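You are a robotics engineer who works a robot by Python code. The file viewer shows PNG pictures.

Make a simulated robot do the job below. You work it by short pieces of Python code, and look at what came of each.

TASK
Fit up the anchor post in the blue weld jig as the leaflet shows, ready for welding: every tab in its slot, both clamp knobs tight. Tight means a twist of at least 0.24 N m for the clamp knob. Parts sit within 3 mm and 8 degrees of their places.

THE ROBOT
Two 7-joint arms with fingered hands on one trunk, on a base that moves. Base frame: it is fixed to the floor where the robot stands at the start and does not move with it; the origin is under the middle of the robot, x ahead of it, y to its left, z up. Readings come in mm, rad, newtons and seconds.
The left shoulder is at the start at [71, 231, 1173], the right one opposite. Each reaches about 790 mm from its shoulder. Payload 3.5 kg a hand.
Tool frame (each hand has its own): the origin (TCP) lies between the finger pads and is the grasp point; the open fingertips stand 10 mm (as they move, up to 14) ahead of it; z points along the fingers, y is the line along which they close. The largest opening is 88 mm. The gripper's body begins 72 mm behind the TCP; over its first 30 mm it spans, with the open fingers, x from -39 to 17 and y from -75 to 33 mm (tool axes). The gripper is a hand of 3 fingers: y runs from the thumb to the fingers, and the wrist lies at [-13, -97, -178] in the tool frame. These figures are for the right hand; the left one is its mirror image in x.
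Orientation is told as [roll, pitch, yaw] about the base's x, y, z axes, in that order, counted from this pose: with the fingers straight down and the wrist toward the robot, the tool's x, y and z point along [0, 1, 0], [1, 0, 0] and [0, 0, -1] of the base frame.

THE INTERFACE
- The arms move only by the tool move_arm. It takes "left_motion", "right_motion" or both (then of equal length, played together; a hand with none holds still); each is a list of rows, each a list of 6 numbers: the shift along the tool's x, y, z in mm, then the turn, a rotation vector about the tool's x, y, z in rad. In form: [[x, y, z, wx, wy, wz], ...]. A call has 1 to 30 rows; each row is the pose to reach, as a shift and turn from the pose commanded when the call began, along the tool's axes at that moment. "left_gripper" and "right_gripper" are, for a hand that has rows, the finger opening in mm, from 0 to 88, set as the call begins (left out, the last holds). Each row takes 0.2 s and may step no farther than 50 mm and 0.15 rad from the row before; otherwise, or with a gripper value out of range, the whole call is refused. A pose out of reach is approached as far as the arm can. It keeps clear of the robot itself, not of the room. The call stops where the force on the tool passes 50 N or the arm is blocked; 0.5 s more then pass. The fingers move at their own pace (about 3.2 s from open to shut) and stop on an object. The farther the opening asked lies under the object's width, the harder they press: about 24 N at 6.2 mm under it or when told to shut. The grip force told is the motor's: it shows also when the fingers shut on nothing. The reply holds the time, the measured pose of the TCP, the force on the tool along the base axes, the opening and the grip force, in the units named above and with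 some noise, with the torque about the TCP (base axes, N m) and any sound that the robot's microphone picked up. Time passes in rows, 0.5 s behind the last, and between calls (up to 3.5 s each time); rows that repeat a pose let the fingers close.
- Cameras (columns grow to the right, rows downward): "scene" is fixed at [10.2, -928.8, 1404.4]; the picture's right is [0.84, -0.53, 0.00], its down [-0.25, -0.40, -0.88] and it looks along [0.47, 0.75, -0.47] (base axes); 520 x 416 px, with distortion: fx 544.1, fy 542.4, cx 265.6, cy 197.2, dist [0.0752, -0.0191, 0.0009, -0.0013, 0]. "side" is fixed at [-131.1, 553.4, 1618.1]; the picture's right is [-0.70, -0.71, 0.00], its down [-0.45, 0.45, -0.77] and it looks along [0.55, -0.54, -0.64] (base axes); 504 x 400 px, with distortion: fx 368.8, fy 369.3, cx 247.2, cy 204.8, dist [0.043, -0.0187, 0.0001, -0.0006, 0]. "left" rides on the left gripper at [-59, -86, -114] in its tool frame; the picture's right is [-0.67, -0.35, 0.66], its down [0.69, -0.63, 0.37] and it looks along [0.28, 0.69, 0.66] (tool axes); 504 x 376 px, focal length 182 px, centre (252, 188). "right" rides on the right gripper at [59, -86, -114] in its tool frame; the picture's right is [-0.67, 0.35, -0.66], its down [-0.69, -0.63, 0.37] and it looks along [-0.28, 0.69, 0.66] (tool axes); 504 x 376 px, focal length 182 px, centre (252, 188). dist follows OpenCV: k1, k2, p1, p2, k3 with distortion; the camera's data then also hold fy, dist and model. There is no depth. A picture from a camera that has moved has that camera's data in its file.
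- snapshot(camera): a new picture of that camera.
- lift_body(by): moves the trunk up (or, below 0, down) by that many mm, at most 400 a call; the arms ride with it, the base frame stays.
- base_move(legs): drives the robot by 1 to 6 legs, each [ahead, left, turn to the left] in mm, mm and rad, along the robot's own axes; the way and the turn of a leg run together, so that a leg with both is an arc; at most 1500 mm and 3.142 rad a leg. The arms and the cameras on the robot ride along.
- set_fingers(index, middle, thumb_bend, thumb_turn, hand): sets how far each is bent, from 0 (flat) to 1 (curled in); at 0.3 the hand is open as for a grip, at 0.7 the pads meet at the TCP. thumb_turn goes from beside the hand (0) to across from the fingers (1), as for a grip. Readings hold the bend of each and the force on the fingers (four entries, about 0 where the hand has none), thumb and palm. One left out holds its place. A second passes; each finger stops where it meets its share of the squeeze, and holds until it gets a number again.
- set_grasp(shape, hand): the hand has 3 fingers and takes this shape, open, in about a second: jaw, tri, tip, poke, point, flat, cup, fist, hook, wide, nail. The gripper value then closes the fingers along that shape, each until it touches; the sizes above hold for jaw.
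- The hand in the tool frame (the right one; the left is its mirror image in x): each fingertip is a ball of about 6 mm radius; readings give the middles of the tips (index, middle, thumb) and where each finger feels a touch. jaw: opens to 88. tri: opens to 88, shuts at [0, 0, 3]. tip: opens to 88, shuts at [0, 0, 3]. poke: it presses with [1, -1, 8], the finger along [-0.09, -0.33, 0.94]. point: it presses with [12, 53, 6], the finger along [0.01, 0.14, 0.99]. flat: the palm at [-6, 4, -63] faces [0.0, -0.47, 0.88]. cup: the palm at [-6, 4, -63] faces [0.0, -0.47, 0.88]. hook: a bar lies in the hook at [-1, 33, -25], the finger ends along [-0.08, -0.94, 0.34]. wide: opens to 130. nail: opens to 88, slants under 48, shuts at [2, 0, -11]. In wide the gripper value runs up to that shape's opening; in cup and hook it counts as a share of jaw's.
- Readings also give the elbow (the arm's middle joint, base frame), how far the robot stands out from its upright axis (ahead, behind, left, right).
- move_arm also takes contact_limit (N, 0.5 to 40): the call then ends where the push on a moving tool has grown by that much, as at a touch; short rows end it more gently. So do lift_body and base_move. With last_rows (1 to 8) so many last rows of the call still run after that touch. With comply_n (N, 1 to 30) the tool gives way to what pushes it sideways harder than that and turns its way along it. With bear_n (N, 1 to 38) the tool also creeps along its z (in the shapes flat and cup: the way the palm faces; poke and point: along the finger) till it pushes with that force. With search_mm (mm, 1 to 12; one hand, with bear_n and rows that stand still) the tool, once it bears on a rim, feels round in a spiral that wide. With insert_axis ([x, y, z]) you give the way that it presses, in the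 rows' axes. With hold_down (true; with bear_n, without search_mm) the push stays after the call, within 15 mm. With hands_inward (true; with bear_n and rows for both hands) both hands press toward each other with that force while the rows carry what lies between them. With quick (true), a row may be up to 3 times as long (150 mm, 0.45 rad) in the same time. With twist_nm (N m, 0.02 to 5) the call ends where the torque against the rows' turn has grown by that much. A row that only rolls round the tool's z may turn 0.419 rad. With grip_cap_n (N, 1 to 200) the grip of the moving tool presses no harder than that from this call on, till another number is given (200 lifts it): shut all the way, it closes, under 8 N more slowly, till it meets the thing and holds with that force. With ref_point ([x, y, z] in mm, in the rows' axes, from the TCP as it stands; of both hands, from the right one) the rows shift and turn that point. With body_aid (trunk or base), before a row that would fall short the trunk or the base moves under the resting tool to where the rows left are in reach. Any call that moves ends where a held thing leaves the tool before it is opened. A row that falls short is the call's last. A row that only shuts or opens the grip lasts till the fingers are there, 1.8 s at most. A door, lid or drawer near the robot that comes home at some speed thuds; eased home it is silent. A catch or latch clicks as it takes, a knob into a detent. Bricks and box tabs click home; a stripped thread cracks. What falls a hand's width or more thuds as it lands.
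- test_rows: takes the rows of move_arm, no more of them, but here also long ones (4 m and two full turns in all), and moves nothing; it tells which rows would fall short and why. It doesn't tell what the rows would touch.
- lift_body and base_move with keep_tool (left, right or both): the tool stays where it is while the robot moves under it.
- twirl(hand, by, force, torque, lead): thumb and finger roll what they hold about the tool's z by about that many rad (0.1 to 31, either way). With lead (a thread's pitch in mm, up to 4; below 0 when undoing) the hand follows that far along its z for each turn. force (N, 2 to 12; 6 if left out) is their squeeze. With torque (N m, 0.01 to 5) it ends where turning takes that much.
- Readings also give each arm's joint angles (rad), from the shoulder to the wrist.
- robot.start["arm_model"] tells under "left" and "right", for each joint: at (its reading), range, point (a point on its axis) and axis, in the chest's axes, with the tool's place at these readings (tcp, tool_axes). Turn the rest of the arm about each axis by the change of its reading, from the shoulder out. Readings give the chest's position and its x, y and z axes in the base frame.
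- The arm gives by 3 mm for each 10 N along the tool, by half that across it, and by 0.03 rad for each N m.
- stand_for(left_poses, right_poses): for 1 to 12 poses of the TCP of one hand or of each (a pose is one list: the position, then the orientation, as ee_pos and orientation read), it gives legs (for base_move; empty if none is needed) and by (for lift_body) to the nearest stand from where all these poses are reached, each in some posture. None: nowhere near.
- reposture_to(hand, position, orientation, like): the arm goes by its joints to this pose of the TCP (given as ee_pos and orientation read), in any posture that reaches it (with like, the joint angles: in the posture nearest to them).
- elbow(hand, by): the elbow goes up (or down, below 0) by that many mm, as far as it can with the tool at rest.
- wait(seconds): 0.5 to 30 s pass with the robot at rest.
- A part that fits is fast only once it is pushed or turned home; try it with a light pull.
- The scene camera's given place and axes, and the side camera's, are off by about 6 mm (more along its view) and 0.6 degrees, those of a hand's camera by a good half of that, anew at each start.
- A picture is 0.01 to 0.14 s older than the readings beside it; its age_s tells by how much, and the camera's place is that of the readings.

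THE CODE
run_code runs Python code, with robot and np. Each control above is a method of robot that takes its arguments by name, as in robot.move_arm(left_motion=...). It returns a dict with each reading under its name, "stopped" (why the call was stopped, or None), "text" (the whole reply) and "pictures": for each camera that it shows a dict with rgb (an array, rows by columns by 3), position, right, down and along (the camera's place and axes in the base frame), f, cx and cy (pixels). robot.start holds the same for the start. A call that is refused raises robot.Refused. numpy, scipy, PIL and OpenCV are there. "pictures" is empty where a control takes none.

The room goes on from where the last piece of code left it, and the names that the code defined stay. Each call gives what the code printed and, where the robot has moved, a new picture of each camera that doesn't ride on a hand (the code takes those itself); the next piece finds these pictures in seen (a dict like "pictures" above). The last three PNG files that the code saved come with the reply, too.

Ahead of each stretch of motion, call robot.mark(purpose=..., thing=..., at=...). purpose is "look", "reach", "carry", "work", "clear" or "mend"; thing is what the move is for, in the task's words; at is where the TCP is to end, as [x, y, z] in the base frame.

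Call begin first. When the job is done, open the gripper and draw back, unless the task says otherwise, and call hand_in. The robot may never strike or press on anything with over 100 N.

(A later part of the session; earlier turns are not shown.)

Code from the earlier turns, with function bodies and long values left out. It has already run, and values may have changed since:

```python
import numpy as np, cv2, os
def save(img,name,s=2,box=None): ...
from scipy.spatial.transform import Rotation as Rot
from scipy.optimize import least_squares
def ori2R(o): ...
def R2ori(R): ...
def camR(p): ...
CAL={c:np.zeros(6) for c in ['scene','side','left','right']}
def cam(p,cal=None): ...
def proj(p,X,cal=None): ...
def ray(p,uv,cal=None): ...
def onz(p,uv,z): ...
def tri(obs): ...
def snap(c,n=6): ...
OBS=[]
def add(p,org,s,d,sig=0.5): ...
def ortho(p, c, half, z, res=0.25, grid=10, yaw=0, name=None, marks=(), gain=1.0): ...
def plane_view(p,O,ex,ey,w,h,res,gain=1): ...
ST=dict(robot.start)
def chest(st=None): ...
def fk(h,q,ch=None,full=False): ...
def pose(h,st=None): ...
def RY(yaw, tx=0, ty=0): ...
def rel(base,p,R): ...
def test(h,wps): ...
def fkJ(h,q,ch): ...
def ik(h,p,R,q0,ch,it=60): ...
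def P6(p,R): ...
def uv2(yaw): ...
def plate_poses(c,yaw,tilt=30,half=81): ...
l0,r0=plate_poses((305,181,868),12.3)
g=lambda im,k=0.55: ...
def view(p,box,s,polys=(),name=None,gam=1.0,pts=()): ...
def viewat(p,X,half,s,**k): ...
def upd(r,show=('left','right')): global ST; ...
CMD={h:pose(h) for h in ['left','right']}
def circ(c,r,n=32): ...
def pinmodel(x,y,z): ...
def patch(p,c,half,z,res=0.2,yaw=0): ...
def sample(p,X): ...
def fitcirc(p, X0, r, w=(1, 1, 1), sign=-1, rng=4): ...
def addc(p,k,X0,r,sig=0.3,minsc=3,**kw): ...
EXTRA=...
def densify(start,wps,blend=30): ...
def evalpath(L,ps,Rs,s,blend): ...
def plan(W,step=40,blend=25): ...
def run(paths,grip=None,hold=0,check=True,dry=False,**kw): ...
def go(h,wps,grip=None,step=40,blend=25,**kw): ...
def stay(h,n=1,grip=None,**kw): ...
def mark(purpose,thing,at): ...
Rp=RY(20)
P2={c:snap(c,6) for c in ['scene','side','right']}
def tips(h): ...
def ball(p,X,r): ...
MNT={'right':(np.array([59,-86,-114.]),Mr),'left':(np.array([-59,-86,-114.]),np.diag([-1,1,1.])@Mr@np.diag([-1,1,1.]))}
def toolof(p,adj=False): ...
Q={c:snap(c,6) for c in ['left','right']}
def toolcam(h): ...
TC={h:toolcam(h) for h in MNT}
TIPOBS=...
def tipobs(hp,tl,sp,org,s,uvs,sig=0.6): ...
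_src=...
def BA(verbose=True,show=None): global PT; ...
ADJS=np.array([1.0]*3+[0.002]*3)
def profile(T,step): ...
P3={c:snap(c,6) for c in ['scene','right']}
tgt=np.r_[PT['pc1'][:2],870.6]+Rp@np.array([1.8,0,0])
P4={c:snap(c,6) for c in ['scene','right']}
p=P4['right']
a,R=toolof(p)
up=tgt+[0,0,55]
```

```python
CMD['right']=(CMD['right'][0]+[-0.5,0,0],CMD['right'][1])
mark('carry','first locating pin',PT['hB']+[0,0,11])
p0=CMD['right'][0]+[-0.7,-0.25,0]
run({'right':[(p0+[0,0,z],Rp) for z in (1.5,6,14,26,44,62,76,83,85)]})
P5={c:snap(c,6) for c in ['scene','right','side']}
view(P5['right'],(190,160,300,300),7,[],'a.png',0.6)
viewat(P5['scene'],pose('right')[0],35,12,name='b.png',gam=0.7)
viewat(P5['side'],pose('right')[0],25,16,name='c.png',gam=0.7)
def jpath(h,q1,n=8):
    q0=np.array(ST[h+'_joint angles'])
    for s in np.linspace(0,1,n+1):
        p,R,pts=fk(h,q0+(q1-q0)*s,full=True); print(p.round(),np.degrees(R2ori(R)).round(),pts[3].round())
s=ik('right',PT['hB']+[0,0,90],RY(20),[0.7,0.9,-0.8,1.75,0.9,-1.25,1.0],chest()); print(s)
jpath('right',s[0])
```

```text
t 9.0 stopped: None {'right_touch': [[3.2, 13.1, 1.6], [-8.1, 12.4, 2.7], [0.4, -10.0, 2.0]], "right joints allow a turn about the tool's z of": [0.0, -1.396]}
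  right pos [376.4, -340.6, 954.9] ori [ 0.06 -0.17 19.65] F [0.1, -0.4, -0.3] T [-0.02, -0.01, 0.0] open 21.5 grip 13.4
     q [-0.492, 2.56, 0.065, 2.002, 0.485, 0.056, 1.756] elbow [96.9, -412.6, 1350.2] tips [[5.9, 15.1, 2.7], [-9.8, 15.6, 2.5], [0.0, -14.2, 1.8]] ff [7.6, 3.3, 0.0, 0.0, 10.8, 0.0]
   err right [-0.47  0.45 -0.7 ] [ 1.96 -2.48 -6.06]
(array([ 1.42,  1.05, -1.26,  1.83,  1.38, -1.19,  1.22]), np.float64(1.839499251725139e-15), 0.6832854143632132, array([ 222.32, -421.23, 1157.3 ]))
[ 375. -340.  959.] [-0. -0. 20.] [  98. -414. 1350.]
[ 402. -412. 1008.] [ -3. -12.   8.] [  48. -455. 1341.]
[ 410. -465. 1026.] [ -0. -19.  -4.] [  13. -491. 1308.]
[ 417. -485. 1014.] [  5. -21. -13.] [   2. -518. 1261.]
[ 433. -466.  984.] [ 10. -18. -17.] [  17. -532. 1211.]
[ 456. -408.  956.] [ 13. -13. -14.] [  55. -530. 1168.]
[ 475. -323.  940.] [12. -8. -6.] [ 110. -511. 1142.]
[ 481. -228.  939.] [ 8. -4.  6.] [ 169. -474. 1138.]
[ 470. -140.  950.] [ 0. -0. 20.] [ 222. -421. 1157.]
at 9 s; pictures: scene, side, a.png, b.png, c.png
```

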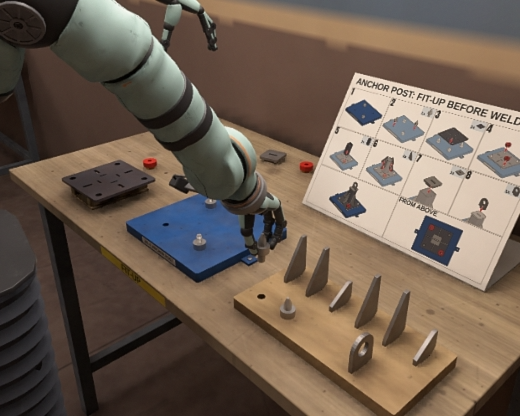

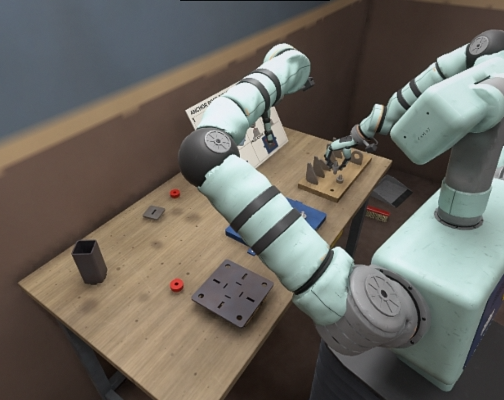

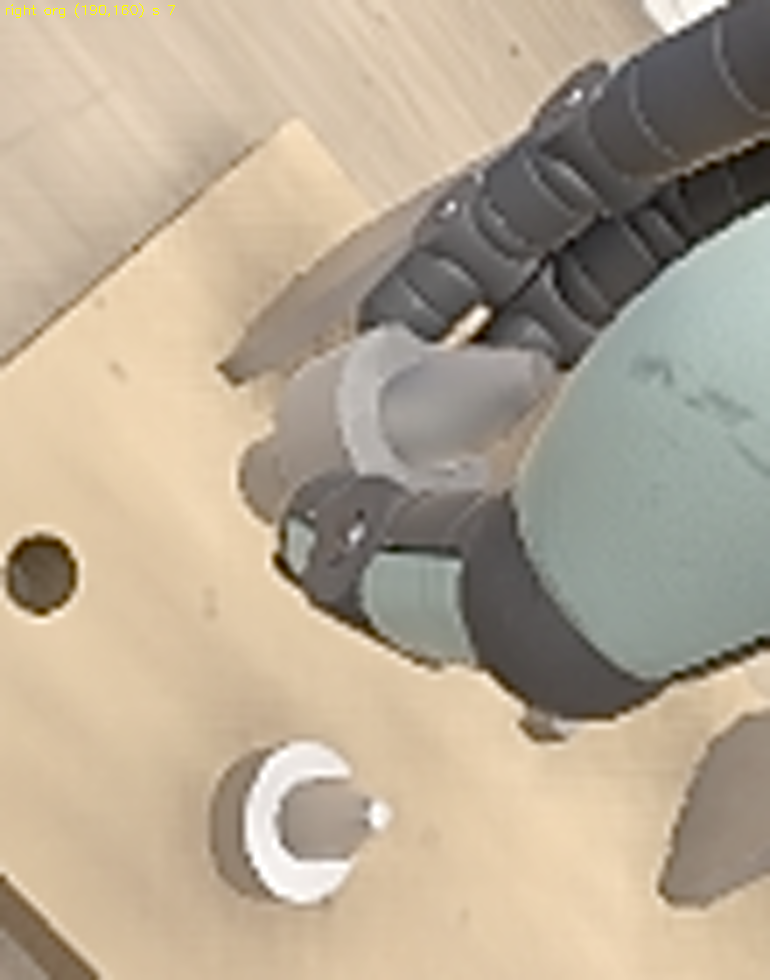

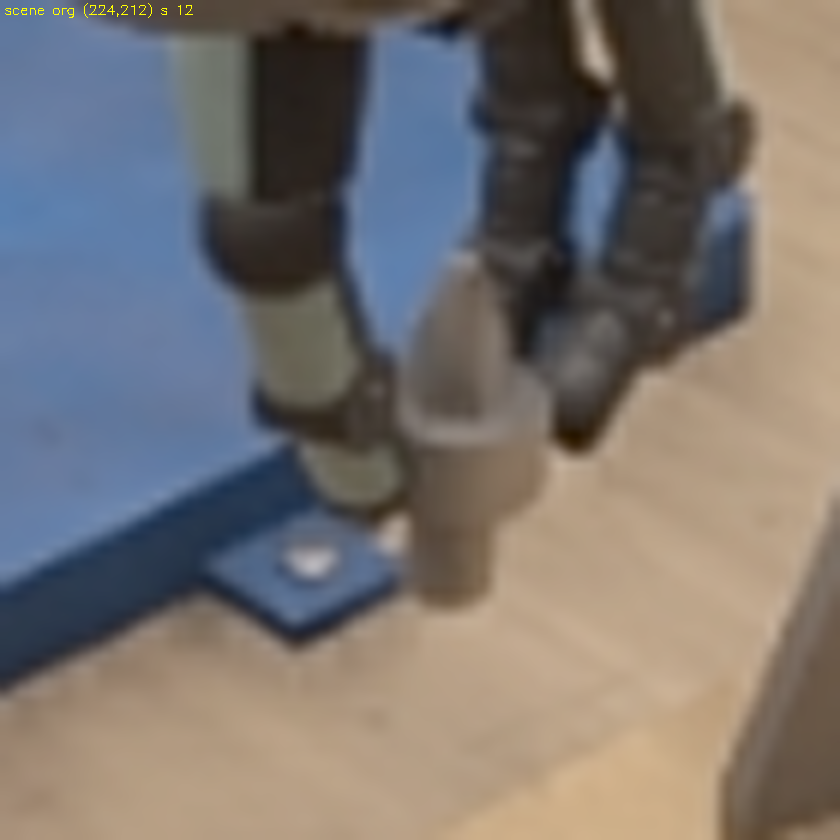

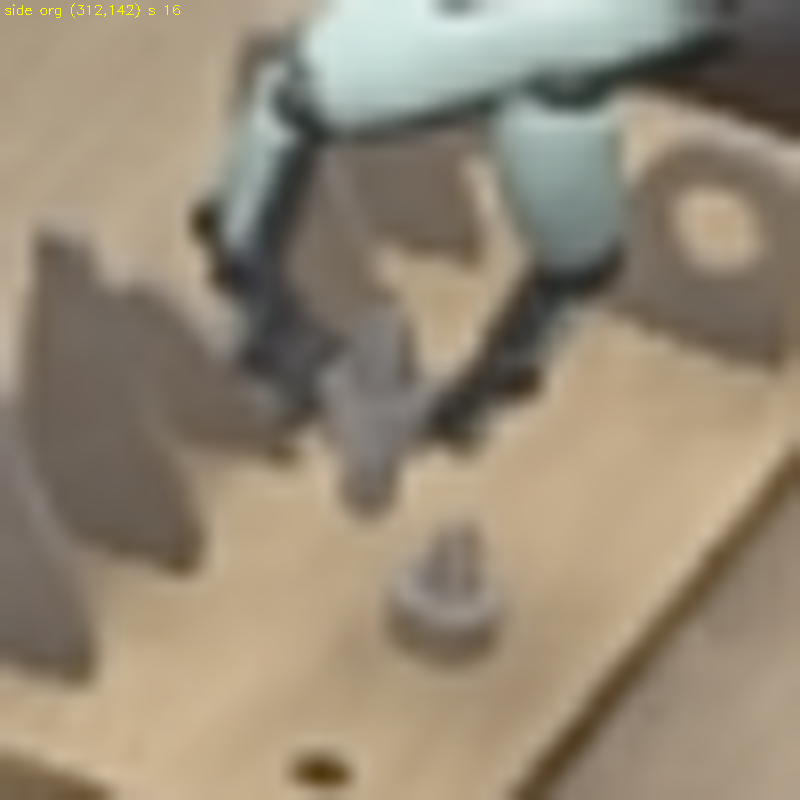

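```python
r=upd(robot.elbow(hand='right',by=-260),['right'])
for hn,yw in [('hB',20),('hB',35),('hA',20),('hA',50)]:
    H=PT[hn]
    print(hn,yw); go('right',[(H+[0,0,85],RY(yw)),(H+[0,0,10],RY(yw))],dry=True)
a,R=toolof(P5['right'])
X,res=tri([(P5['right'],np.array([190,160])+np.array([548,368])/7),(P5['scene'],np.array([224,212])+np.array([466,261])/12),(P5['side'],np.array([312,142])+np.array([386,305])/16)]); print('tip',R.T@(X-a),res)
X,res=tri([(P5['right'],np.array([190,160])+np.array([415,418])/7),(P5['scene'],np.array([224,212])+np.array([466,397])/12),(P5['side'],np.array([312,142])+np.array([376,392])/16)]); print('collar',R.T@(X-a),res)
X,res=tri([(P5['right'],np.array([190,160])+np.array([272,480])/7),(P5['scene'],np.array([224,212])+np.array([451,586])/12),(P5['side'],np.array([312,142])+np.array([367,500])/16)]); print('foot',R.T@(X-a),res)
```

```text
t 10.0 stopped: None {'right_touch': [[3.8, 12.6, 2.2], [-8.3, 12.7, 1.6], [-0.2, -9.6, 2.3]], 'right hand out of reach, approached as far as the arm can': 'row 1'}
  right pos [376.3, -340.8, 954.7] ori [ 0.17 -0.17 19.65] F [0.7, 0.4, -0.6] T [0.06, -0.01, 0.0] open 21.5 grip 14.0
     q [-0.501, 2.529, 0.091, 2.002, -0.202, 0.049, 2.428] elbow [93.6, -422.7, 1346.4] tips [[5.9, 15.1, 2.7], [-9.8, 15.6, 2.5], [0.0, -14.2, 1.8]] ff [7.5, 3.4, 0.0, 0.0, 10.8, 0.0]
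hB 20
11 rows right hand would fall short: row 2, 3, 4, 5, 6, 7, 8, 9, 10, 11 (row 2: joint 2, 7 at its end (1 is at the shoulder); short by 17.0 mm and 0.0 rad; another posture of the arm reaches the last pose; with body_aid the robot looks for a place from which the rows are in reach)
right fingertips at the last pose, as now bent (base frame): [[483.0, -129.0, 867.0], [488.0, -144.0, 867.0], [457.0, -144.0, 868.0]]
hB 35
11 rows right hand would fall short: row 3, 4, 5, 6, 7, 8, 9, 10, 11 (row 3: joint 2, 7 at its end (1 is at the shoulder); short by 38.0 mm and 0.035 rad; another posture of the arm reaches the last pose; with body_aid the robot looks for a place from which the rows are in reach)
right fingertips at the last pose, as now bent (base frame): [[480.0, -126.0, 867.0], [488.0, -139.0, 867.0], [459.0, -148.0, 868.0]]
hA 20
13 rows right hand would fall short: row 2, 3, 4, 5, 6, 7, 8, 9, 10, 11, 12, 13 (row 2: joint 2, 7 at its end (1 is at the shoulder); short by 19.0 mm and 0.0 rad; another posture of the arm reaches the last pose; with body_aid the robot looks for a place from which the rows are in reach)
right fingertips at the last pose, as now bent (base frame): [[354.0, -39.0, 867.0], [358.0, -54.0, 867.0], [327.0, -54.0, 868.0]]
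hA 50
13 rows right hand would fall short: row 3, 4, 5, 6, 7, 8, 9, 10, 11, 12, 13 (row 3: joint 2, 7 at its end (1 is at the shoulder); short by 37.0 mm and 0.052 rad; another posture of the arm reaches the last pose; with body_aid the robot looks for a place from which the rows are in reach)
right fingertips at the last pose, as now bent (base frame): [[347.0, -34.0, 867.0], [358.0, -44.0, 867.0], [331.0, -60.0, 868.0]]
tip [ -2.42   4.94 -21.23] [-0.37  0.06  0.39 -0.32  0.3  -0.64]
collar [-1.88  4.5   0.03] [ 0.01 -0.07 -0.08  0.2   0.01 -0.32]
foot [-1.33  2.2  27.55] [ 0.09  0.04 -0.05 -0.07 -0.04  0.31]
at 10 s; pictures: scene, side
```

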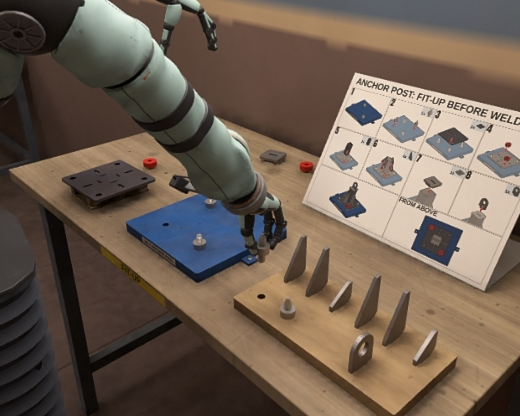

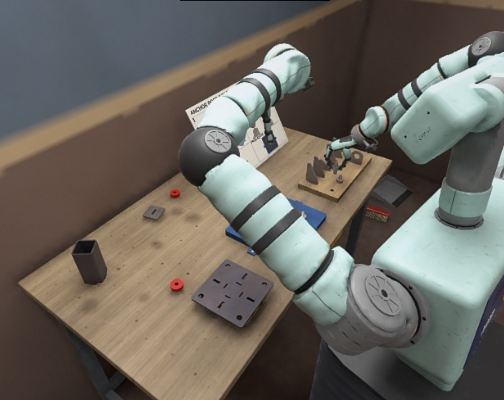

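```python
def ik_el(h,p,R,q0,zel,ch=None):
    ch=ch or chest()
    def f(q):
        pos,Rt,J,pts=fkJ(h,q,ch)
        return np.concatenate([(np.array(p)-pos),300*cv2.Rodrigues(R@Rt.T)[0].ravel(),[(pts[3][2]-zel)*0.05]])
    r=least_squares(f,q0); return r.x
for H,yw,ze in [((340,-50,965),40,1100),((340,-50,965),50,1150),((340,-50,980),50,1080),((470,-140,1010),40,1150)]:
    q=ik_el('right',H,RY(yw),[1.0,0.9,-1,1.9,1.1,-1.25,1.2],ze); print(H,yw,q); jpath('right',q)
```

```text
(340, -50, 965) 40 [ 1.24  0.9  -0.99  2.22  1.42 -1.53  1.29]
[ 375. -340.  959.] [ 0. -0. 20.] [  95. -422. 1346.]
[ 403. -385. 1007.] [  0. -16.  10.] [  46. -465. 1331.]
[ 416. -418. 1028.] [  4. -25.  -2.] [  14. -500. 1293.]
[ 424. -426. 1021.] [ 10. -28. -12.] [   4. -526. 1241.]
[ 432. -396.  996.] [ 15. -25. -17.] [  20. -536. 1185.]
[ 438. -327.  970.] [ 16. -19. -13.] [  58. -530. 1136.]
[ 429. -231.  957.] [ 14. -12.  -1.] [ 113. -505. 1102.]
[ 395. -131.  957.] [ 9. -7. 17.] [ 173. -462. 1090.]
[340. -50. 965.] [-0.  0. 40.] [ 228. -403. 1100.]
(340, -50, 965) 50 [ 1.4   1.01 -1.19  2.18  1.45 -1.21  1.04]
[ 375. -340.  959.] [ 0. -0. 20.] [  95. -422. 1346.]
[ 400. -386. 1007.] [ -0. -14.  11.] [  45. -462. 1335.]
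[ 411. -418. 1028.] [  3. -23.   1.] [  12. -497. 1301.]
[ 420. -421. 1022.] [  8. -27.  -7.] [   3. -522. 1252.]
[ 431. -386. 1000.] [ 13. -25.  -9.] [  20. -534. 1201.]
[ 438. -315.  978.] [ 15. -20.  -4.] [  60. -530. 1159.]
[ 429. -219.  966.] [ 13. -14.   9.] [ 115. -508. 1133.]
[ 395. -123.  964.] [ 8. -8. 28.] [ 175. -468. 1130.]
[340. -50. 965.] [ 0. -0. 50.] [ 228. -413. 1150.]
(340, -50, 980) 50 [ 1.16  0.87 -0.83  2.18  1.55 -1.56  1.02]
[ 375. -340.  959.] [ 0. -0. 20.] [  95. -422. 1346.]
[ 407. -383. 1009.] [ -1. -16.  11.] [  47. -465. 1330.]
[ 421. -418. 1033.] [  2. -26.  -0.] [  14. -501. 1291.]
[ 428. -430. 1028.] [  7. -29. -10.] [   4. -527. 1238.]
[ 436. -403. 1003.] [ 11. -26. -14.] [  18. -537. 1181.]
[ 440. -336.  976.] [ 12. -19.  -9.] [  55. -530. 1129.]
[ 430. -240.  963.] [ 11. -12.   4.] [ 108. -505. 1092.]
[ 397. -137.  967.] [ 7. -6. 24.] [ 168. -461. 1075.]
[340. -50. 980.] [ 0. -0. 50.] [ 223. -402. 1080.]
(470, -140, 1010) 40 [ 1.35  1.06 -0.98  1.74  1.73 -1.27  0.65]
[ 375. -340.  959.] [ 0. -0. 20.] [  95. -422. 1346.]
[ 419. -400. 1025.] [ -3. -17.  11.] [  47. -460. 1336.]
[ 439. -456. 1065.] [ -3. -28.   0.] [  14. -494. 1304.]
[ 449. -491. 1069.] [  1. -32. -10.] [   3. -519. 1259.]
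[ 463. -488. 1045.] [  5. -29. -15.] [  17. -533. 1210.]
[ 483. -440. 1014.] [  7. -22. -13.] [  53. -531. 1167.]
[ 499. -353.  995.] [  6. -14.  -1.] [ 105. -513. 1140.]
[ 497. -246.  994.] [ 4. -7. 17.] [ 164. -478. 1134.]
[ 470. -140. 1010.] [ 0.  0. 40.] [ 217. -427. 1150.]
at 10 s; pictures: none, as the robot has not moved
```

```python
def repost(h,p,R,q):
    r=upd(robot.reposture_to(hand=h,position=[float(x) for x in p],orientation=[float(x) for x in R2ori(R)],like=[float(x) for x in q]),[h])
    CMD[h]=(np.array(p,float),R) if not r['stopped'] else pose(h); return r
mark('carry','first locating pin',PT['hA']+[0,0,11])
q=ik_el('right',(340,-50,975),RY(45),[1.0,0.9,-1,1.9,1.1,-1.25,1.2],1120)
repost('right',(340,-50,975),RY(45),q)
go('right',[(PT['hA']+[0,0,12],RY(45))],dry=True)
```

```text
Traceback (most recent call last):
  File "code24", line 7, in <module>
    repost('right',(340,-50,975),RY(45),q)
    ~~~~~~^^^^^^^^^^^^^^^^^^^^^^^^^^^^^^^^
  File "code24", line 3, in repost
    r=upd(robot.reposture_to(hand=h,position=[float(x) for x in p],orientation=[float(x) for x in R2ori(R)],like=[float(x) for x in q]),[h])
          ~~~~~~~~~~~~~~~~~~^^^^^^^^^^^^^^^^^^^^^^^^^^^^^^^^^^^^^^^^^^^^^^^^^^^^^^^^^^^^^^^^^^^^^^^^^^^^^^^^^^^^^^^^^^^^^^^^^^^^^^^^^^^
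Refused: it found no way there; nothing moved
at 10 s; pictures: scene, side
```

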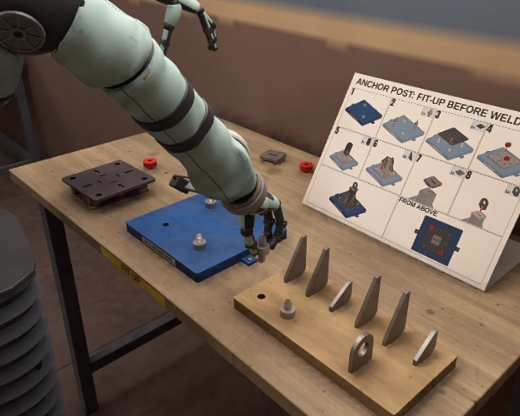

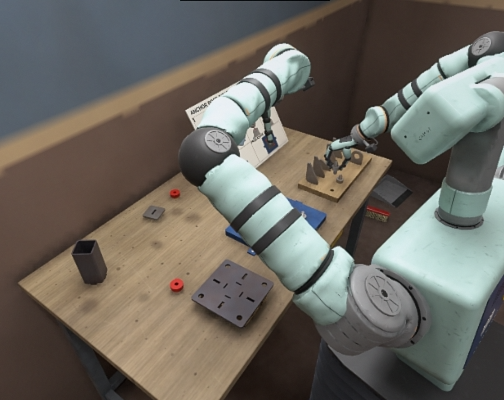

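```python
def jclear(h,q1):
    q0=np.array(ST[h+'_joint angles']); m=1e9
    for s in np.linspace(0,1,25):
        p,R=fk(h,q0+(q1-q0)*s); f=p+R@[0,0,30]
        if f[0]>415 and f[1]<-280: m=min(m,f[2]-940)
        m=min(m,f[2]-895)
    return m
done=False
for H,yw,ze in [((400,-190,985),35,1120),((380,-250,985),30,1120),((360,-280,970),25,1130),((376,-341,970),20,1150),((376,-341,970),20,1200)]:
    q=ik_el('right',H,RY(yw),[0.8,1.3,-0.8,1.9,1.1,-1.0,1.2],ze); m=jclear('right',q); print(H,q,m)
    if m<10: continue
    try:
        repost('right',H,RY(yw),q); done=True; break
    except robot.Refused as e: print(e)
if done: go('right',[(PT['hA']+[0,0,80],RY(45)),(PT['hA']+[0,0,12],RY(45))],dry=True)
```

```text
(400, -190, 985) [ 1.03  1.23 -0.74  2.07  1.62 -1.34  0.83] 13.8429312596528
it found no way there; nothing moved
(380, -250, 985) [ 0.79  1.37 -0.51  2.13  1.66 -1.33  0.78] 26.491165342621912
it found no way there; nothing moved
(360, -280, 970) [ 0.61  1.47 -0.41  2.2   1.6  -1.23  0.82] 33.53859368954397
it found no way there; nothing moved
(376, -341, 970) [ 0.49  1.56 -0.33  2.07  1.66 -1.11  0.66] 33.53859368954397
it found no way there; nothing moved
(376, -341, 970) [ 0.81  1.72 -0.76  2.09  1.65 -0.89  0.64] 33.53859368954397
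it found no way there; nothing moved
at 10 s; pictures: scene, side
```

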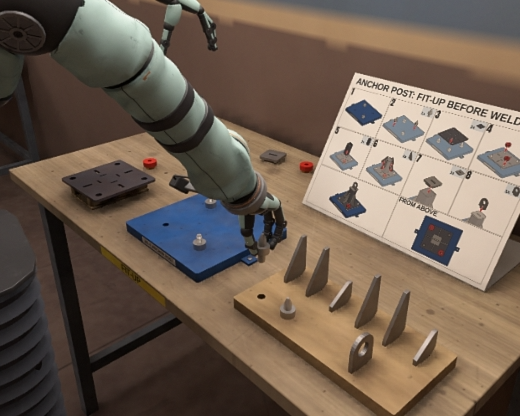

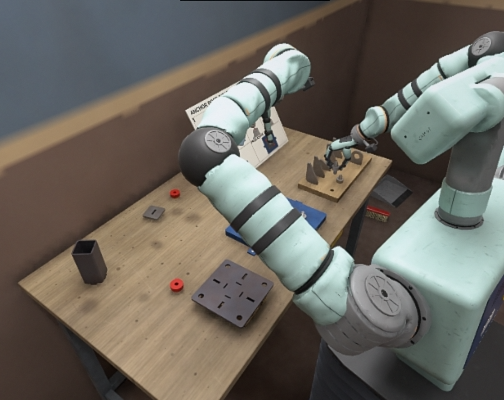

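```python
q0=np.array(ST['right_joint angles'])
for d in [-0.2,-0.4]:
    q=q0.copy(); q[5]+=d; p,R=fk('right',q); print(p,np.degrees(R2ori(R)))
def simtrack(h,path,q0=None,lam=1e-3):
    q=np.array(ST[h+'_joint angles'] if q0 is None else q0,float); ch=chest(); out=[]
    for p,R in path:
        for i in range(12):
            pos,Rt,J,pts=fkJ(h,q,ch)
            e=np.concatenate([(np.array(p)-pos)/300,cv2.Rodrigues(R@Rt.T)[0].ravel()])
            q=q+0.5*J.T@np.linalg.solve(J@J.T+lam*np.eye(6),e)
        out.append((q.copy(),pts[3]))
    return out
for w in [((390,-290,930),RY(20,20,0)),((390,-290,930),RY(20,-20,0)),((390,-290,930),RY(20,0,15)),((390,-290,930),RY(20,0,-15)),((390,-290,930),RY(50)),((390,-290,930),RY(-10)),((400,-260,930),RY(70)),((420,-200,930),RY(80))]:
    pp=plan({'right':[w]})['right']; o=simtrack('right',pp); print(w[0],np.degrees(R2ori(w[1])),o[-1][0],o[-1][1].round())
    print('   ',test('right',pp)['text'].split('\n')[0])
```

```text
[ 404.03 -355.74  972.71] [-8.73 -7.54 20.93]
[ 430.52 -369.29  993.19] [-17.84 -14.68  23.35]
(390, -290, 930) [ 0. 20. 20.] [-0.7   2.96  0.19  1.74 -0.15  0.42  2.52] [ 173. -314. 1343.]
    right hand would fall short: row 3, 4, 5, 6 (row 3: joint 2, 7 at its end (1 is at the shoulder); short by 21.0 mm and 0.105 rad; another posture of the arm reaches the last pose; with body_aid the robot looks for a place from which the rows are in reach)
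(390, -290, 930) [ -0. -20.  20.] [-0.94  2.34  0.51  2.11 -0.29 -0.51  2.55] [ 100. -469. 1279.]
    every row is in reach
(390, -290, 930) [15.  0. 20.] [-0.89  2.44  0.51  1.84 -0.16  0.2   2.37] [ 119. -447. 1293.]
    every row is in reach
(390, -290, 930) [-15.   0.  20.] [-0.61  2.97  0.13  2.09  0.07 -0.38  2.61] [ 159. -307. 1361.]
    right hand would fall short: row 2, 3, 4, 5 (row 2: joint 2, 7 at its end (1 is at the shoulder); short by 22.0 mm and 0.105 rad; another posture of the arm reaches the last pose; with body_aid the robot looks for a place from which the rows are in reach)
(390, -290, 930) [ 0.  0. 50.] [-0.97  2.44  0.64  1.77 -0.4   0.41  1.94] [ 124. -448. 1284.]
    every row is in reach
(390, -290, 930) [  0.   0. -10.] [-0.6   3.03  0.11  2.08  0.39 -0.34  2.9 ] [ 161. -290. 1364.]
    right hand would fall short: row 2, 3, 4, 5, 6, 7 (row 2: joint 2, 7 at its end (1 is at the shoulder); short by 10.0 mm and 0.087 rad; another posture of the arm reaches the last pose; with body_aid the robot looks for a place from which the rows are in reach)
(400, -260, 930) [ 0.  0. 70.] [-1.13  2.53  0.83  1.59 -0.42  0.72  1.55] [ 151. -433. 1265.]
    every row is in reach
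(420, -200, 930) [ 0.  0. 80.] [-1.19  2.7   0.94  1.45 -0.44  0.84  1.47] [ 187. -393. 1254.]
    right hand would fall short: row 8, 9, 10, 11 (row 8: joint 1, 2 at its end (1 is at the shoulder); short by 12.0 mm and 0.087 rad; another posture of the arm reaches the last pose; with body_aid the robot looks for a place from which the rows are in reach)
at 10 s; pictures: scene, side
```

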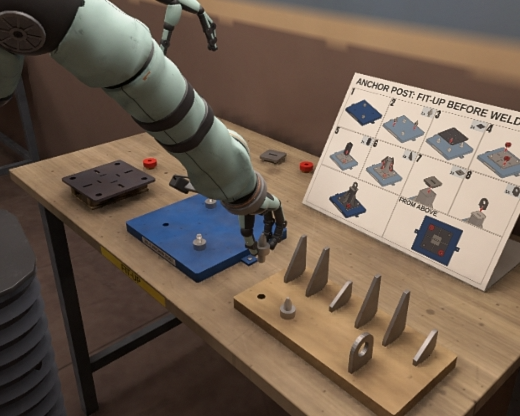

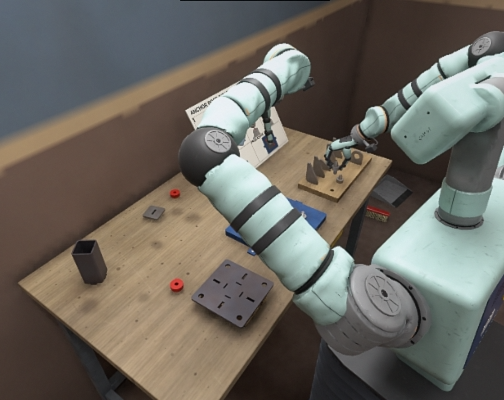

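```python
def jstats(h,q1):
    q0=np.array(ST[h+'_joint angles']); F=[fk(h,q0+(q1-q0)*s) for s in np.linspace(0,1,21)]
    a,b=F[0][0],F[-1][0]
    dev=max(np.linalg.norm(F[i][0]-(a+(b-a)*s)) for i,s in enumerate(np.linspace(0,1,21)))
    return round(dev),round(max(np.degrees(np.arccos(-R[2,2].clip(-1,1))) for p,R in F)),round(min(p[2] for p,R in F)),round(jclear(h,q1))
cands=[]
for H,yw,ze in [((340,-50,975),45,1120),((400,-190,985),35,1120),((376,-341,970),20,1150),((400,-190,1020),35,1020),((380,-250,1000),20,1030),((360,-300,1000),10,1050),((340,-340,1000),10,1080),((310,-370,1000),10,1100),((310,-370,960),20,1100),((340,-200,1000),20,980)]:
    q=ik_el('right',H,RY(yw),[0.4,1.2,-0.4,1.9,1.1,-1.0,1.2],ze); print(H,yw,q,jstats('right',q)); cands.append((H,yw,q))
print(robot.reposture_to.__doc__)
```

```text
(340, -50, 975) 45 [ 1.29  0.95 -1.02  2.2   1.47 -1.43  1.17] (218, 30, 959, 8)
(400, -190, 985) 35 [ 1.03  1.23 -0.74  2.07  1.62 -1.34  0.83] (197, 29, 959, 14)
(376, -341, 970) 20 [ 0.49  1.56 -0.33  2.07  1.66 -1.11  0.66] (137, 25, 959, 34)
(400, -190, 1020) 35 [ 0.85  0.83 -0.21  2.05  1.76 -2.03  0.94] (222, 36, 959, 30)
(380, -250, 1000) 20 [ 0.67  1.02 -0.16  2.17  1.66 -1.91  1.1 ] (183, 34, 959, 32)
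(360, -300, 1000) 10 [ 0.51  1.17 -0.04  2.23  1.65 -1.84  1.18] (156, 33, 959, 34)
(340, -340, 1000) 10 [ 0.28  1.32  0.12  2.23  1.68 -1.64  1.03] (133, 30, 959, 32)
(310, -370, 1000) 10 [-0.03  1.39  0.38  2.26  1.72 -1.5   0.9 ] (111, 27, 959, 34)
(310, -370, 960) 20 [-0.1   1.4   0.29  2.21  1.69 -1.27  0.58] (103, 23, 959, 32)
(340, -200, 1000) 20 [ 0.68  0.77 -0.13  2.35  1.76 -2.34  1.43] (185, 34, 959, 34)
None
at 10 s; pictures: none, as the robot has not moved
```

```python
done=False
extra=[]
for H,yw,ze in [((380,-250,1050),30,1130),((340,-320,1040),20,1130)]:
    extra.append((H,yw,ik_el('right',H,RY(yw),[0.4,1.2,-0.4,1.9,1.1,-1.0,1.2],ze)))
for H,yw,q in extra+[cands[i] for i in (6,7,8)]:
    print(H,yw,q,jstats('right',q))
    try:
        repost('right',H,RY(yw),q); done=True; break
    except robot.Refused as e: print(e)
if done: go('right',[(PT['hA']+[0,0,80],RY(45)),(PT['hA']+[0,0,12],RY(45))],dry=True)
```

```text
(380, -250, 1050) 30 [ 0.88  1.34 -0.37  2.11  1.87 -1.56  0.85] (178, 32, 959, 34)
it found no way there; nothing moved
(340, -320, 1040) 20 [ 0.4   1.47  0.07  2.2   1.87 -1.52  0.87] (134, 29, 959, 34)
it found no way there; nothing moved
(340, -340, 1000) 10 [ 0.28  1.32  0.12  2.23  1.68 -1.64  1.03] (133, 30, 959, 32)
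it found no way there; nothing moved
(310, -370, 1000) 10 [-0.03  1.39  0.38  2.26  1.72 -1.5   0.9 ] (111, 27, 959, 34)
it found no way there; nothing moved
(310, -370, 960) 20 [-0.1   1.4   0.29  2.21  1.69 -1.27  0.58] (103, 23, 959, 32)
it found no way there; nothing moved
at 10 s; pictures: scene, side
```

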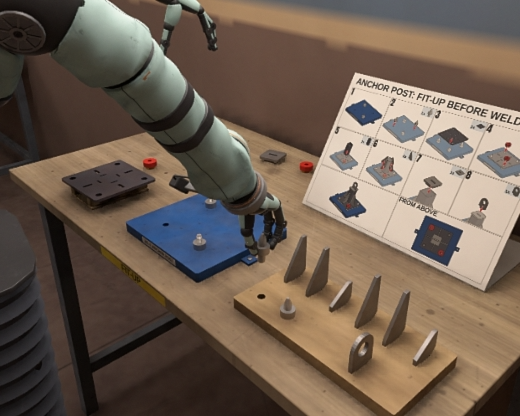

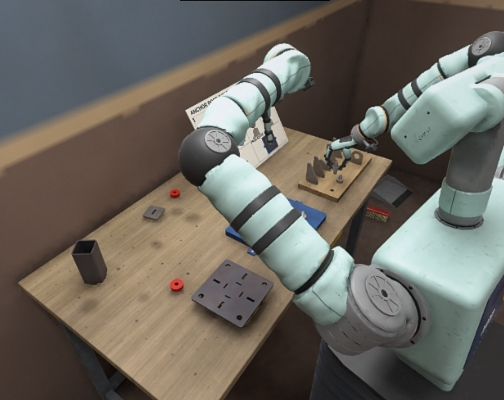

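```python
CMD['right']=(np.array([376.5,-340.9,955.2]),RY(19.9))
for w in [((300,-370,1020),RY(10)),((300,-370,1000),RY(0)),((320,-350,1020),RY(0)),((340,-340,1020),RY(10,-20,0)),((350,-320,1030),RY(10,-30,0)),((330,-360,1020),RY(15,-20,0)),((350,-340,1020),RY(20,-30,15))]:
    pp=plan({'right':[w]})['right']; o=simtrack('right',pp); print(w[0],np.degrees(R2ori(w[1])),o[-1][0],o[-1][1].round())
    print('   ',test('right',pp)['text'].split('\n')[0])
    for hn in ['hA','hB']:
        pp=plan({'right':[w,(PT[hn]+[0,0,80],RY(30))]})['right']
        print('      ',hn,test('right',pp)['text'].split('\n')[0][:120])
```

```text
(300, -370, 1020) [ 0.  0. 10.] [ 0.11  2.62 -0.45  2.29 -0.16  0.09  2.47] [   3. -401. 1401.]
    every row is in reach
       hA right hand would fall short: row 4, 5, 6, 7, 8, 9, 10, 11, 12, 13, 14 (row 4: joint 2, 7 at its end (1 is at the shoulde
       hB right hand would fall short: row 4, 5, 6, 7, 8, 9, 10, 11, 12, 13 (row 4: joint 2, 7 at its end (1 is at the shoulder); 
(300, -370, 1000) [0. 0. 0.] [-0.03  2.69 -0.39  2.34 -0.01 -0.11  2.62] [  29. -381. 1407.]
    every row is in reach
       hA right hand would fall short: row 10, 11, 12, 13, 14 (row 10: joint 1, 2 at its end (1 is at the shoulder); short by 3.0 
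       hB right hand would fall short: row 10, 11, 12, 13 (row 10: joint 1, 2 at its end (1 is at the shoulder); short by 29.0 mm 
(320, -350, 1020) [0. 0. 0.] [-0.05  2.78 -0.3   2.3   0.03 -0.04  2.66] [  37. -355. 1417.]
    right hand would fall short: row 2, 3, 4, 5, 6 (row 2: joint 2, 7 at its end (1 is at the shoulder); short by 7.0 mm and 0.035 rad; another posture of the arm reaches the last pose; with body_aid the robot looks for a place from which the rows are in reach)
       hA right hand would fall short: row 2, 3, 4, 5, 6, 7, 8, 9, 10, 11, 12, 13, 14 (row 2: joint 2, 7 at its end (1 is at the s
       hB right hand would fall short: row 2, 3, 4, 5, 6, 7, 8, 9, 10, 11, 12, 13 (row 2: joint 2, 7 at its end (1 is at the shoul
(340, -340, 1020) [  0. -20.  10.] [ 0.11  2.38 -0.41  2.4  -0.13 -0.42  2.54] [   4. -456. 1356.]
    every row is in reach
       hA right hand would fall short: row 11, 12, 13, 14 (row 11: joint 1, 2 at its end (1 is at the shoulder); short by 37.0 mm 
       hB right hand would fall short: row 10, 11, 12, 13 (row 10: joint 1, 2 at its end (1 is at the shoulder); short by 22.0 mm 
(350, -320, 1030) [  0. -30.  10.] [ 0.09  2.27 -0.37  2.46 -0.14 -0.67  2.58] [   5. -478. 1331.]
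    every row is in reach
       hA every row is in reach
       hB every row is in reach
(330, -360, 1020) [  0. -20.  15.] [ 0.42  2.29 -0.72  2.36 -0.34 -0.22  2.46] [ -28. -480. 1333.]
    every row is in reach
       hA right hand would fall short: row 11, 12, 13, 14 (row 11: joint 1, 2 at its end (1 is at the shoulder); short by 33.0 mm 
       hB right hand would fall short: row 10, 11, 12, 13 (row 10: joint 1, 2 at its end (1 is at the shoulder); short by 21.0 mm 
(350, -340, 1020) [ 16.51 -29.62  15.61] [ 2.05  2.11 -2.3   2.22  0.08  0.1   1.65] [ -46. -529. 1226.]
    every row is in reach
       hA right hand would fall short: row 5 (row 5: the arm can't take that pose from this posture; short by 12.0 mm and 0.105 ra
       hB every row is in reach
at 10 s; pictures: scene, side
```

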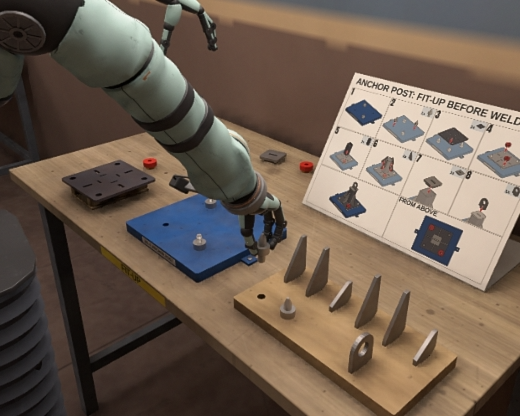

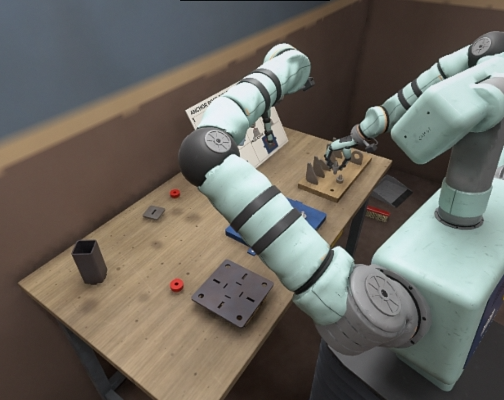

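```python
w=((350,-320,1030),RY(10,-30,0))
foot=np.array([-1.5,1.0,27.5])
Rh=RY(35,-2,0)
print('pin axis',Rh@np.array([0.02,-0.056,1]))
hov=PT['hA']+[0,0,14]-Rh@foot
pp=plan({'right':[w,(PT['hA']+[0,-15,100],RY(32)),(hov,Rh)]})['right']
more=[(hov-[0,0,30],Rh),(hov+[0,0,50],Rh),((389,-399,940),RY(20)),((389,-399,870),RY(20)),((389,-399,950),RY(20)),((470,-140,950),RY(30)),((470,-140,870),RY(30)),((470,-140,950),RY(30)),(r0[0]+[0,0,60],r0[1]),r0]
t=test('right',pp+more)['text']; print(len(pp),t)
```

```text
pin axis [-0.03  0.   -1.  ]
16 every row is in reach
right fingertips at the last pose, as now bent (base frame): [[337.0, 111.0, 868.0], [339.0, 98.0, 860.0], [309.0, 100.0, 866.0]]
at 10 s; pictures: scene, side
```

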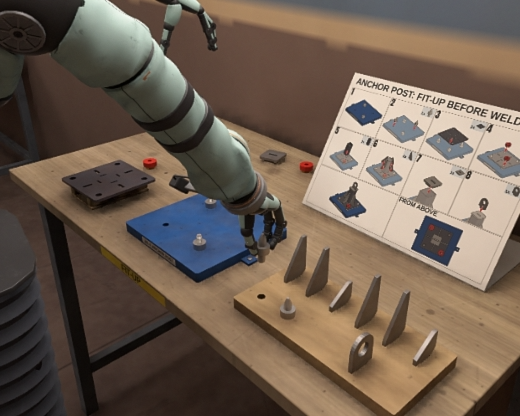

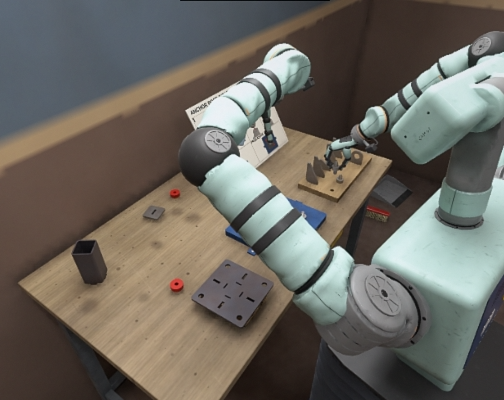

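```python
Rh=RY(35,-3,-1); print(Rh@np.array([0.02,-0.056,1]))
hov=PT['hA']+[0,0,14]-Rh@foot
go('right',[w,(PT['hA']+[0,-15,100],RY(32)),(hov,Rh)])
P6={c:snap(c,6) for c in ['scene','right','side','left']}
def tf(pl,pos,R): return [np.array(x)@R.T+pos for x in pl]
def pin_in_tool(c,f):
    c=np.array(c,float); ax=np.array(f)-c; ax/=np.linalg.norm(ax)
    Rr=Rot.align_vectors([ax],[[0,0,1.]])[0].as_matrix()
    return tf([circ((0,0,0),12),circ((0,0,12),12),circ((0,0,27),6),circ((0,0,-20),2)],c,Rr)
p=P6['right']; a,R=toolof(p); print(a,np.degrees(R2ori(R)),hov)
pm=tf(pin_in_tool((-1.9,2.6,0),foot),a,R)+[(circ(PT['hA'],6.3),1)]
view(p,(170,160,300,290),7,pm,'a.png',0.6)
viewat(P6['scene'],a-[0,0,20],30,14,polys=pm,name='b.png',gam=0.7)
view(p,(0,0,504,376),2.5,[circ(PT['c1'],13),circ(PT['hB'],6.2)],'c.png',pts=list(PT.values()));
```

```text
[-0.  0. -1.]
t 14.4 stopped: None {'right_touch': [[2.9, 12.8, 2.5], [-8.0, 12.2, 1.7], [0.1, -10.3, 2.7]], "right joints allow a turn about the tool's z of": [0.873, -5.061]}
  right pos [337.9, -47.3, 901.2] ori [-0.92 -3.04 35.12] F [0.7, 0.5, -1.3] T [-0.01, -0.01, 0.01] open 20.9 grip 14.1
     q [1.004, 0.805, -0.984, 2.234, 1.119, -1.588, 1.36] elbow [206.0, -396.1, 1028.6] tips [[5.9, 15.1, 2.7], [-9.0, 14.5, 2.3], [0.0, -14.2, 1.8]] ff [6.7, 3.7, 0.0, 0.1, 10.0, 0.0]
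   err right [ 1.35  2.22 -0.34] [1.57 0.32 1.75]
[336.74 -48.6  901.78] [-0.95 -3.02 35.06] [336.55 -49.52 901.54]
at 14 s; pictures: scene, side, a.png, b.png, c.png
```

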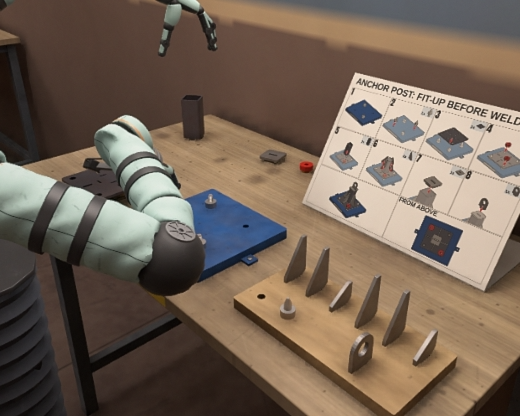

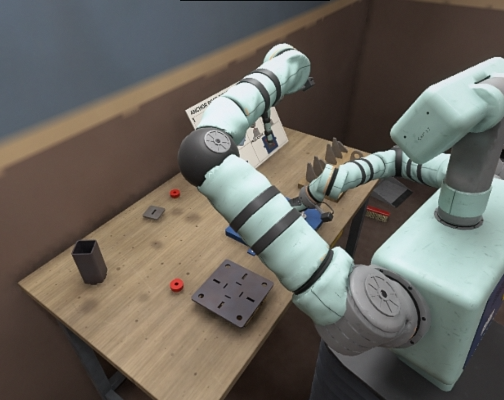

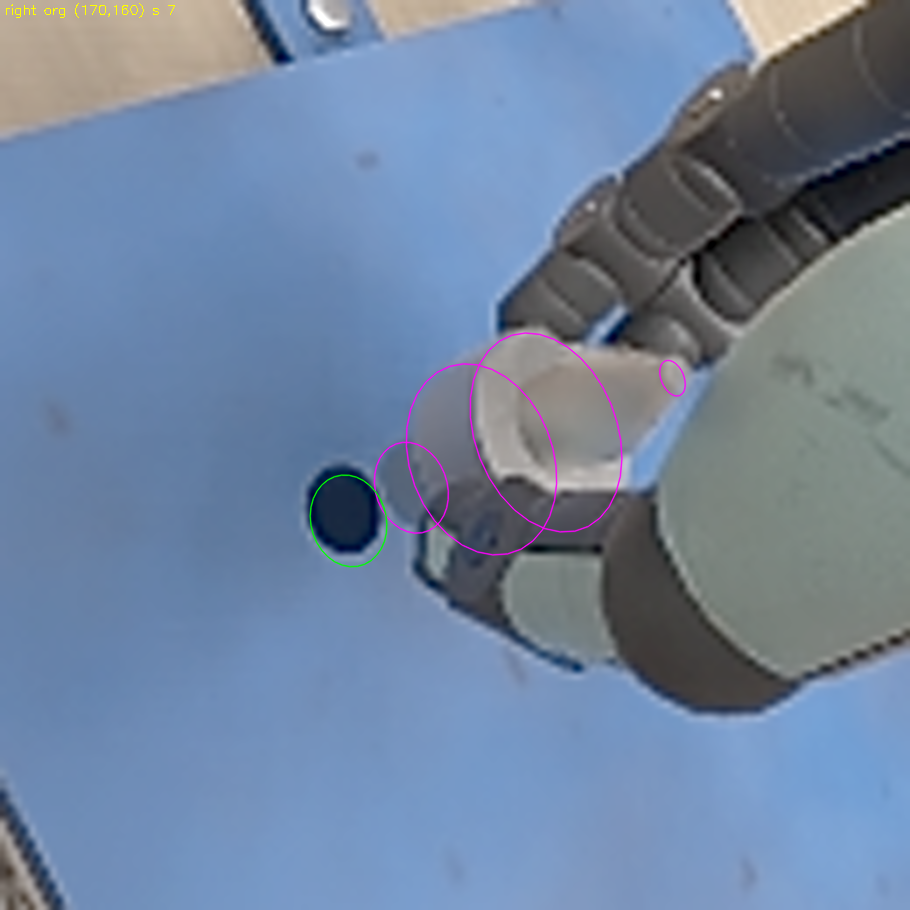

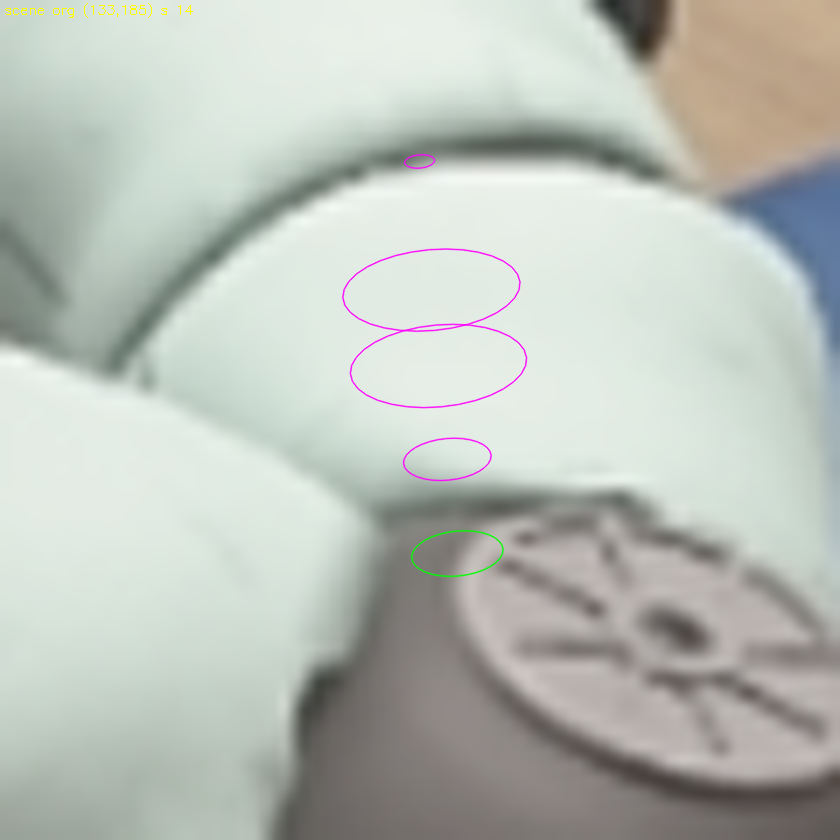

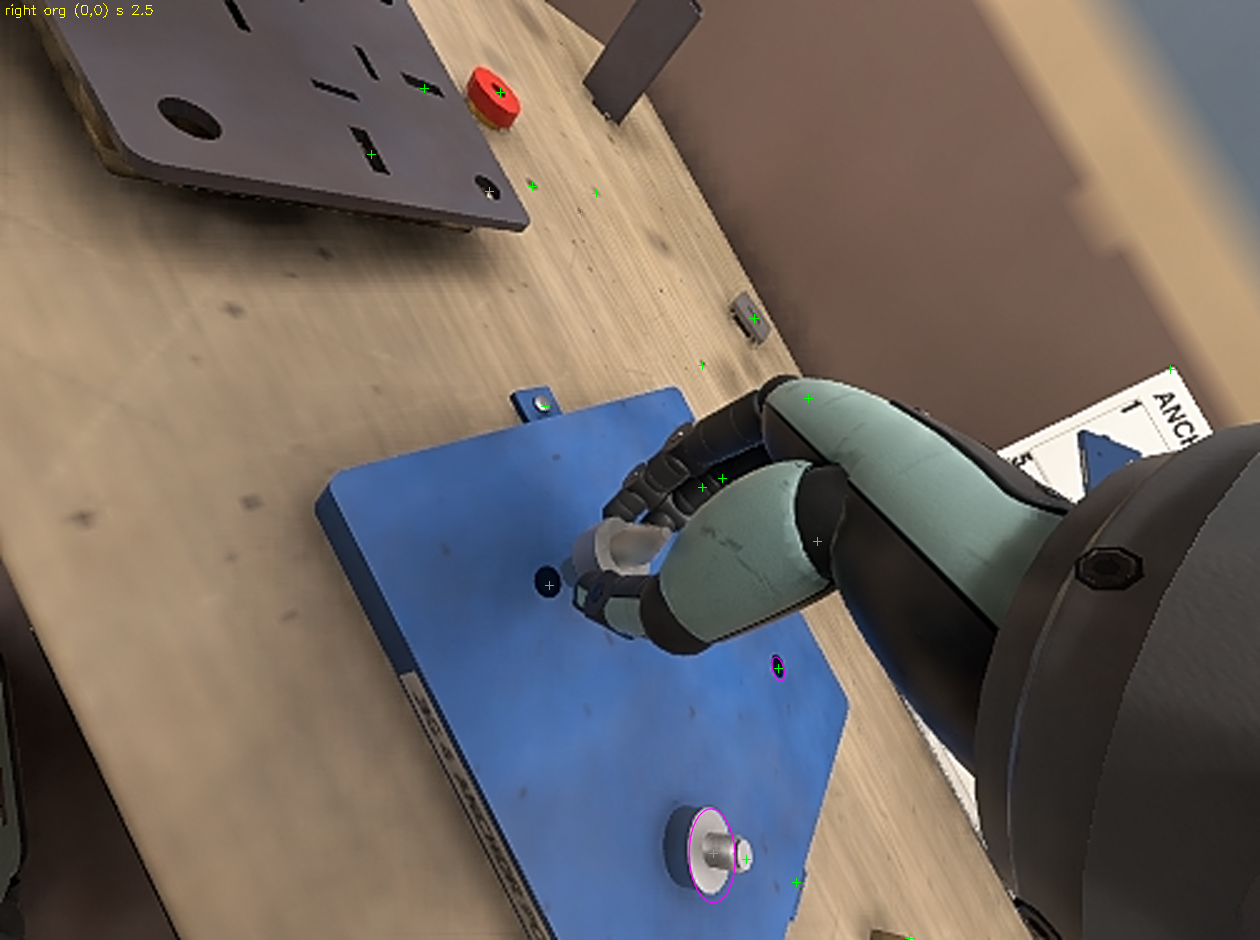

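```python
p=P6['right']; a,R=toolof(p)
hc,sc=fitcirc(p,PT['hA'],6.0,w=(0,.5,1)); print('hole',hc,sc)
foot=np.array([-1.2,1.3,27.5]); fw=a+R@foot; print('foot',fw)
d=hc-fw; d[2]=0; print(d)
p0=CMD['right'][0]+d
r=run({'right':[(p0-[0,0,z],Rh) for z in (5,10,14,18,22,26,29,31)]},contact_limit=5)
P7={c:snap(c,4) for c in ['right','left']}
p=P7['right']; a,R=toolof(p); print(a)
view(p,(170,160,300,290),7,[(circ(PT['hA'],12),1),(circ(PT['hA']+[0,0,12],12),1)],'a.png',0.6);
```

```text
hole [339.49 -48.14 860.16] 10.409979426117594
foot [339.94 -48.38 874.41]
[-0.45  0.24  0.  ]
t 16.3 stopped: None {'right_touch': [[4.1, 11.3, 3.4], [-7.4, 12.2, 1.6], [-0.5, -9.5, 2.1]], "right joints allow a turn about the tool's z of": [0.873, -5.061]}
  right pos [336.3, -48.7, 870.8] ori [-0.92 -3.04 35.12] F [0.3, 0.6, -1.6] T [0.0, 0.02, -0.01] open 20.9 grip 14.3
     q [0.939, 0.784, -1.014, 2.197, 1.014, -1.524, 1.314] elbow [194.0, -397.7, 1008.9] tips [[5.9, 15.1, 2.7], [-9.0, 14.5, 2.3], [0.0, -14.2, 1.8]] ff [6.6, 3.3, 0.1, 0.1, 10.3, 0.0]
   err right [0.2  0.58 0.26] [1.57 0.32 1.75]
[336.76 -48.35 871.1 ]
at 16 s; pictures: scene, side, a.png
```

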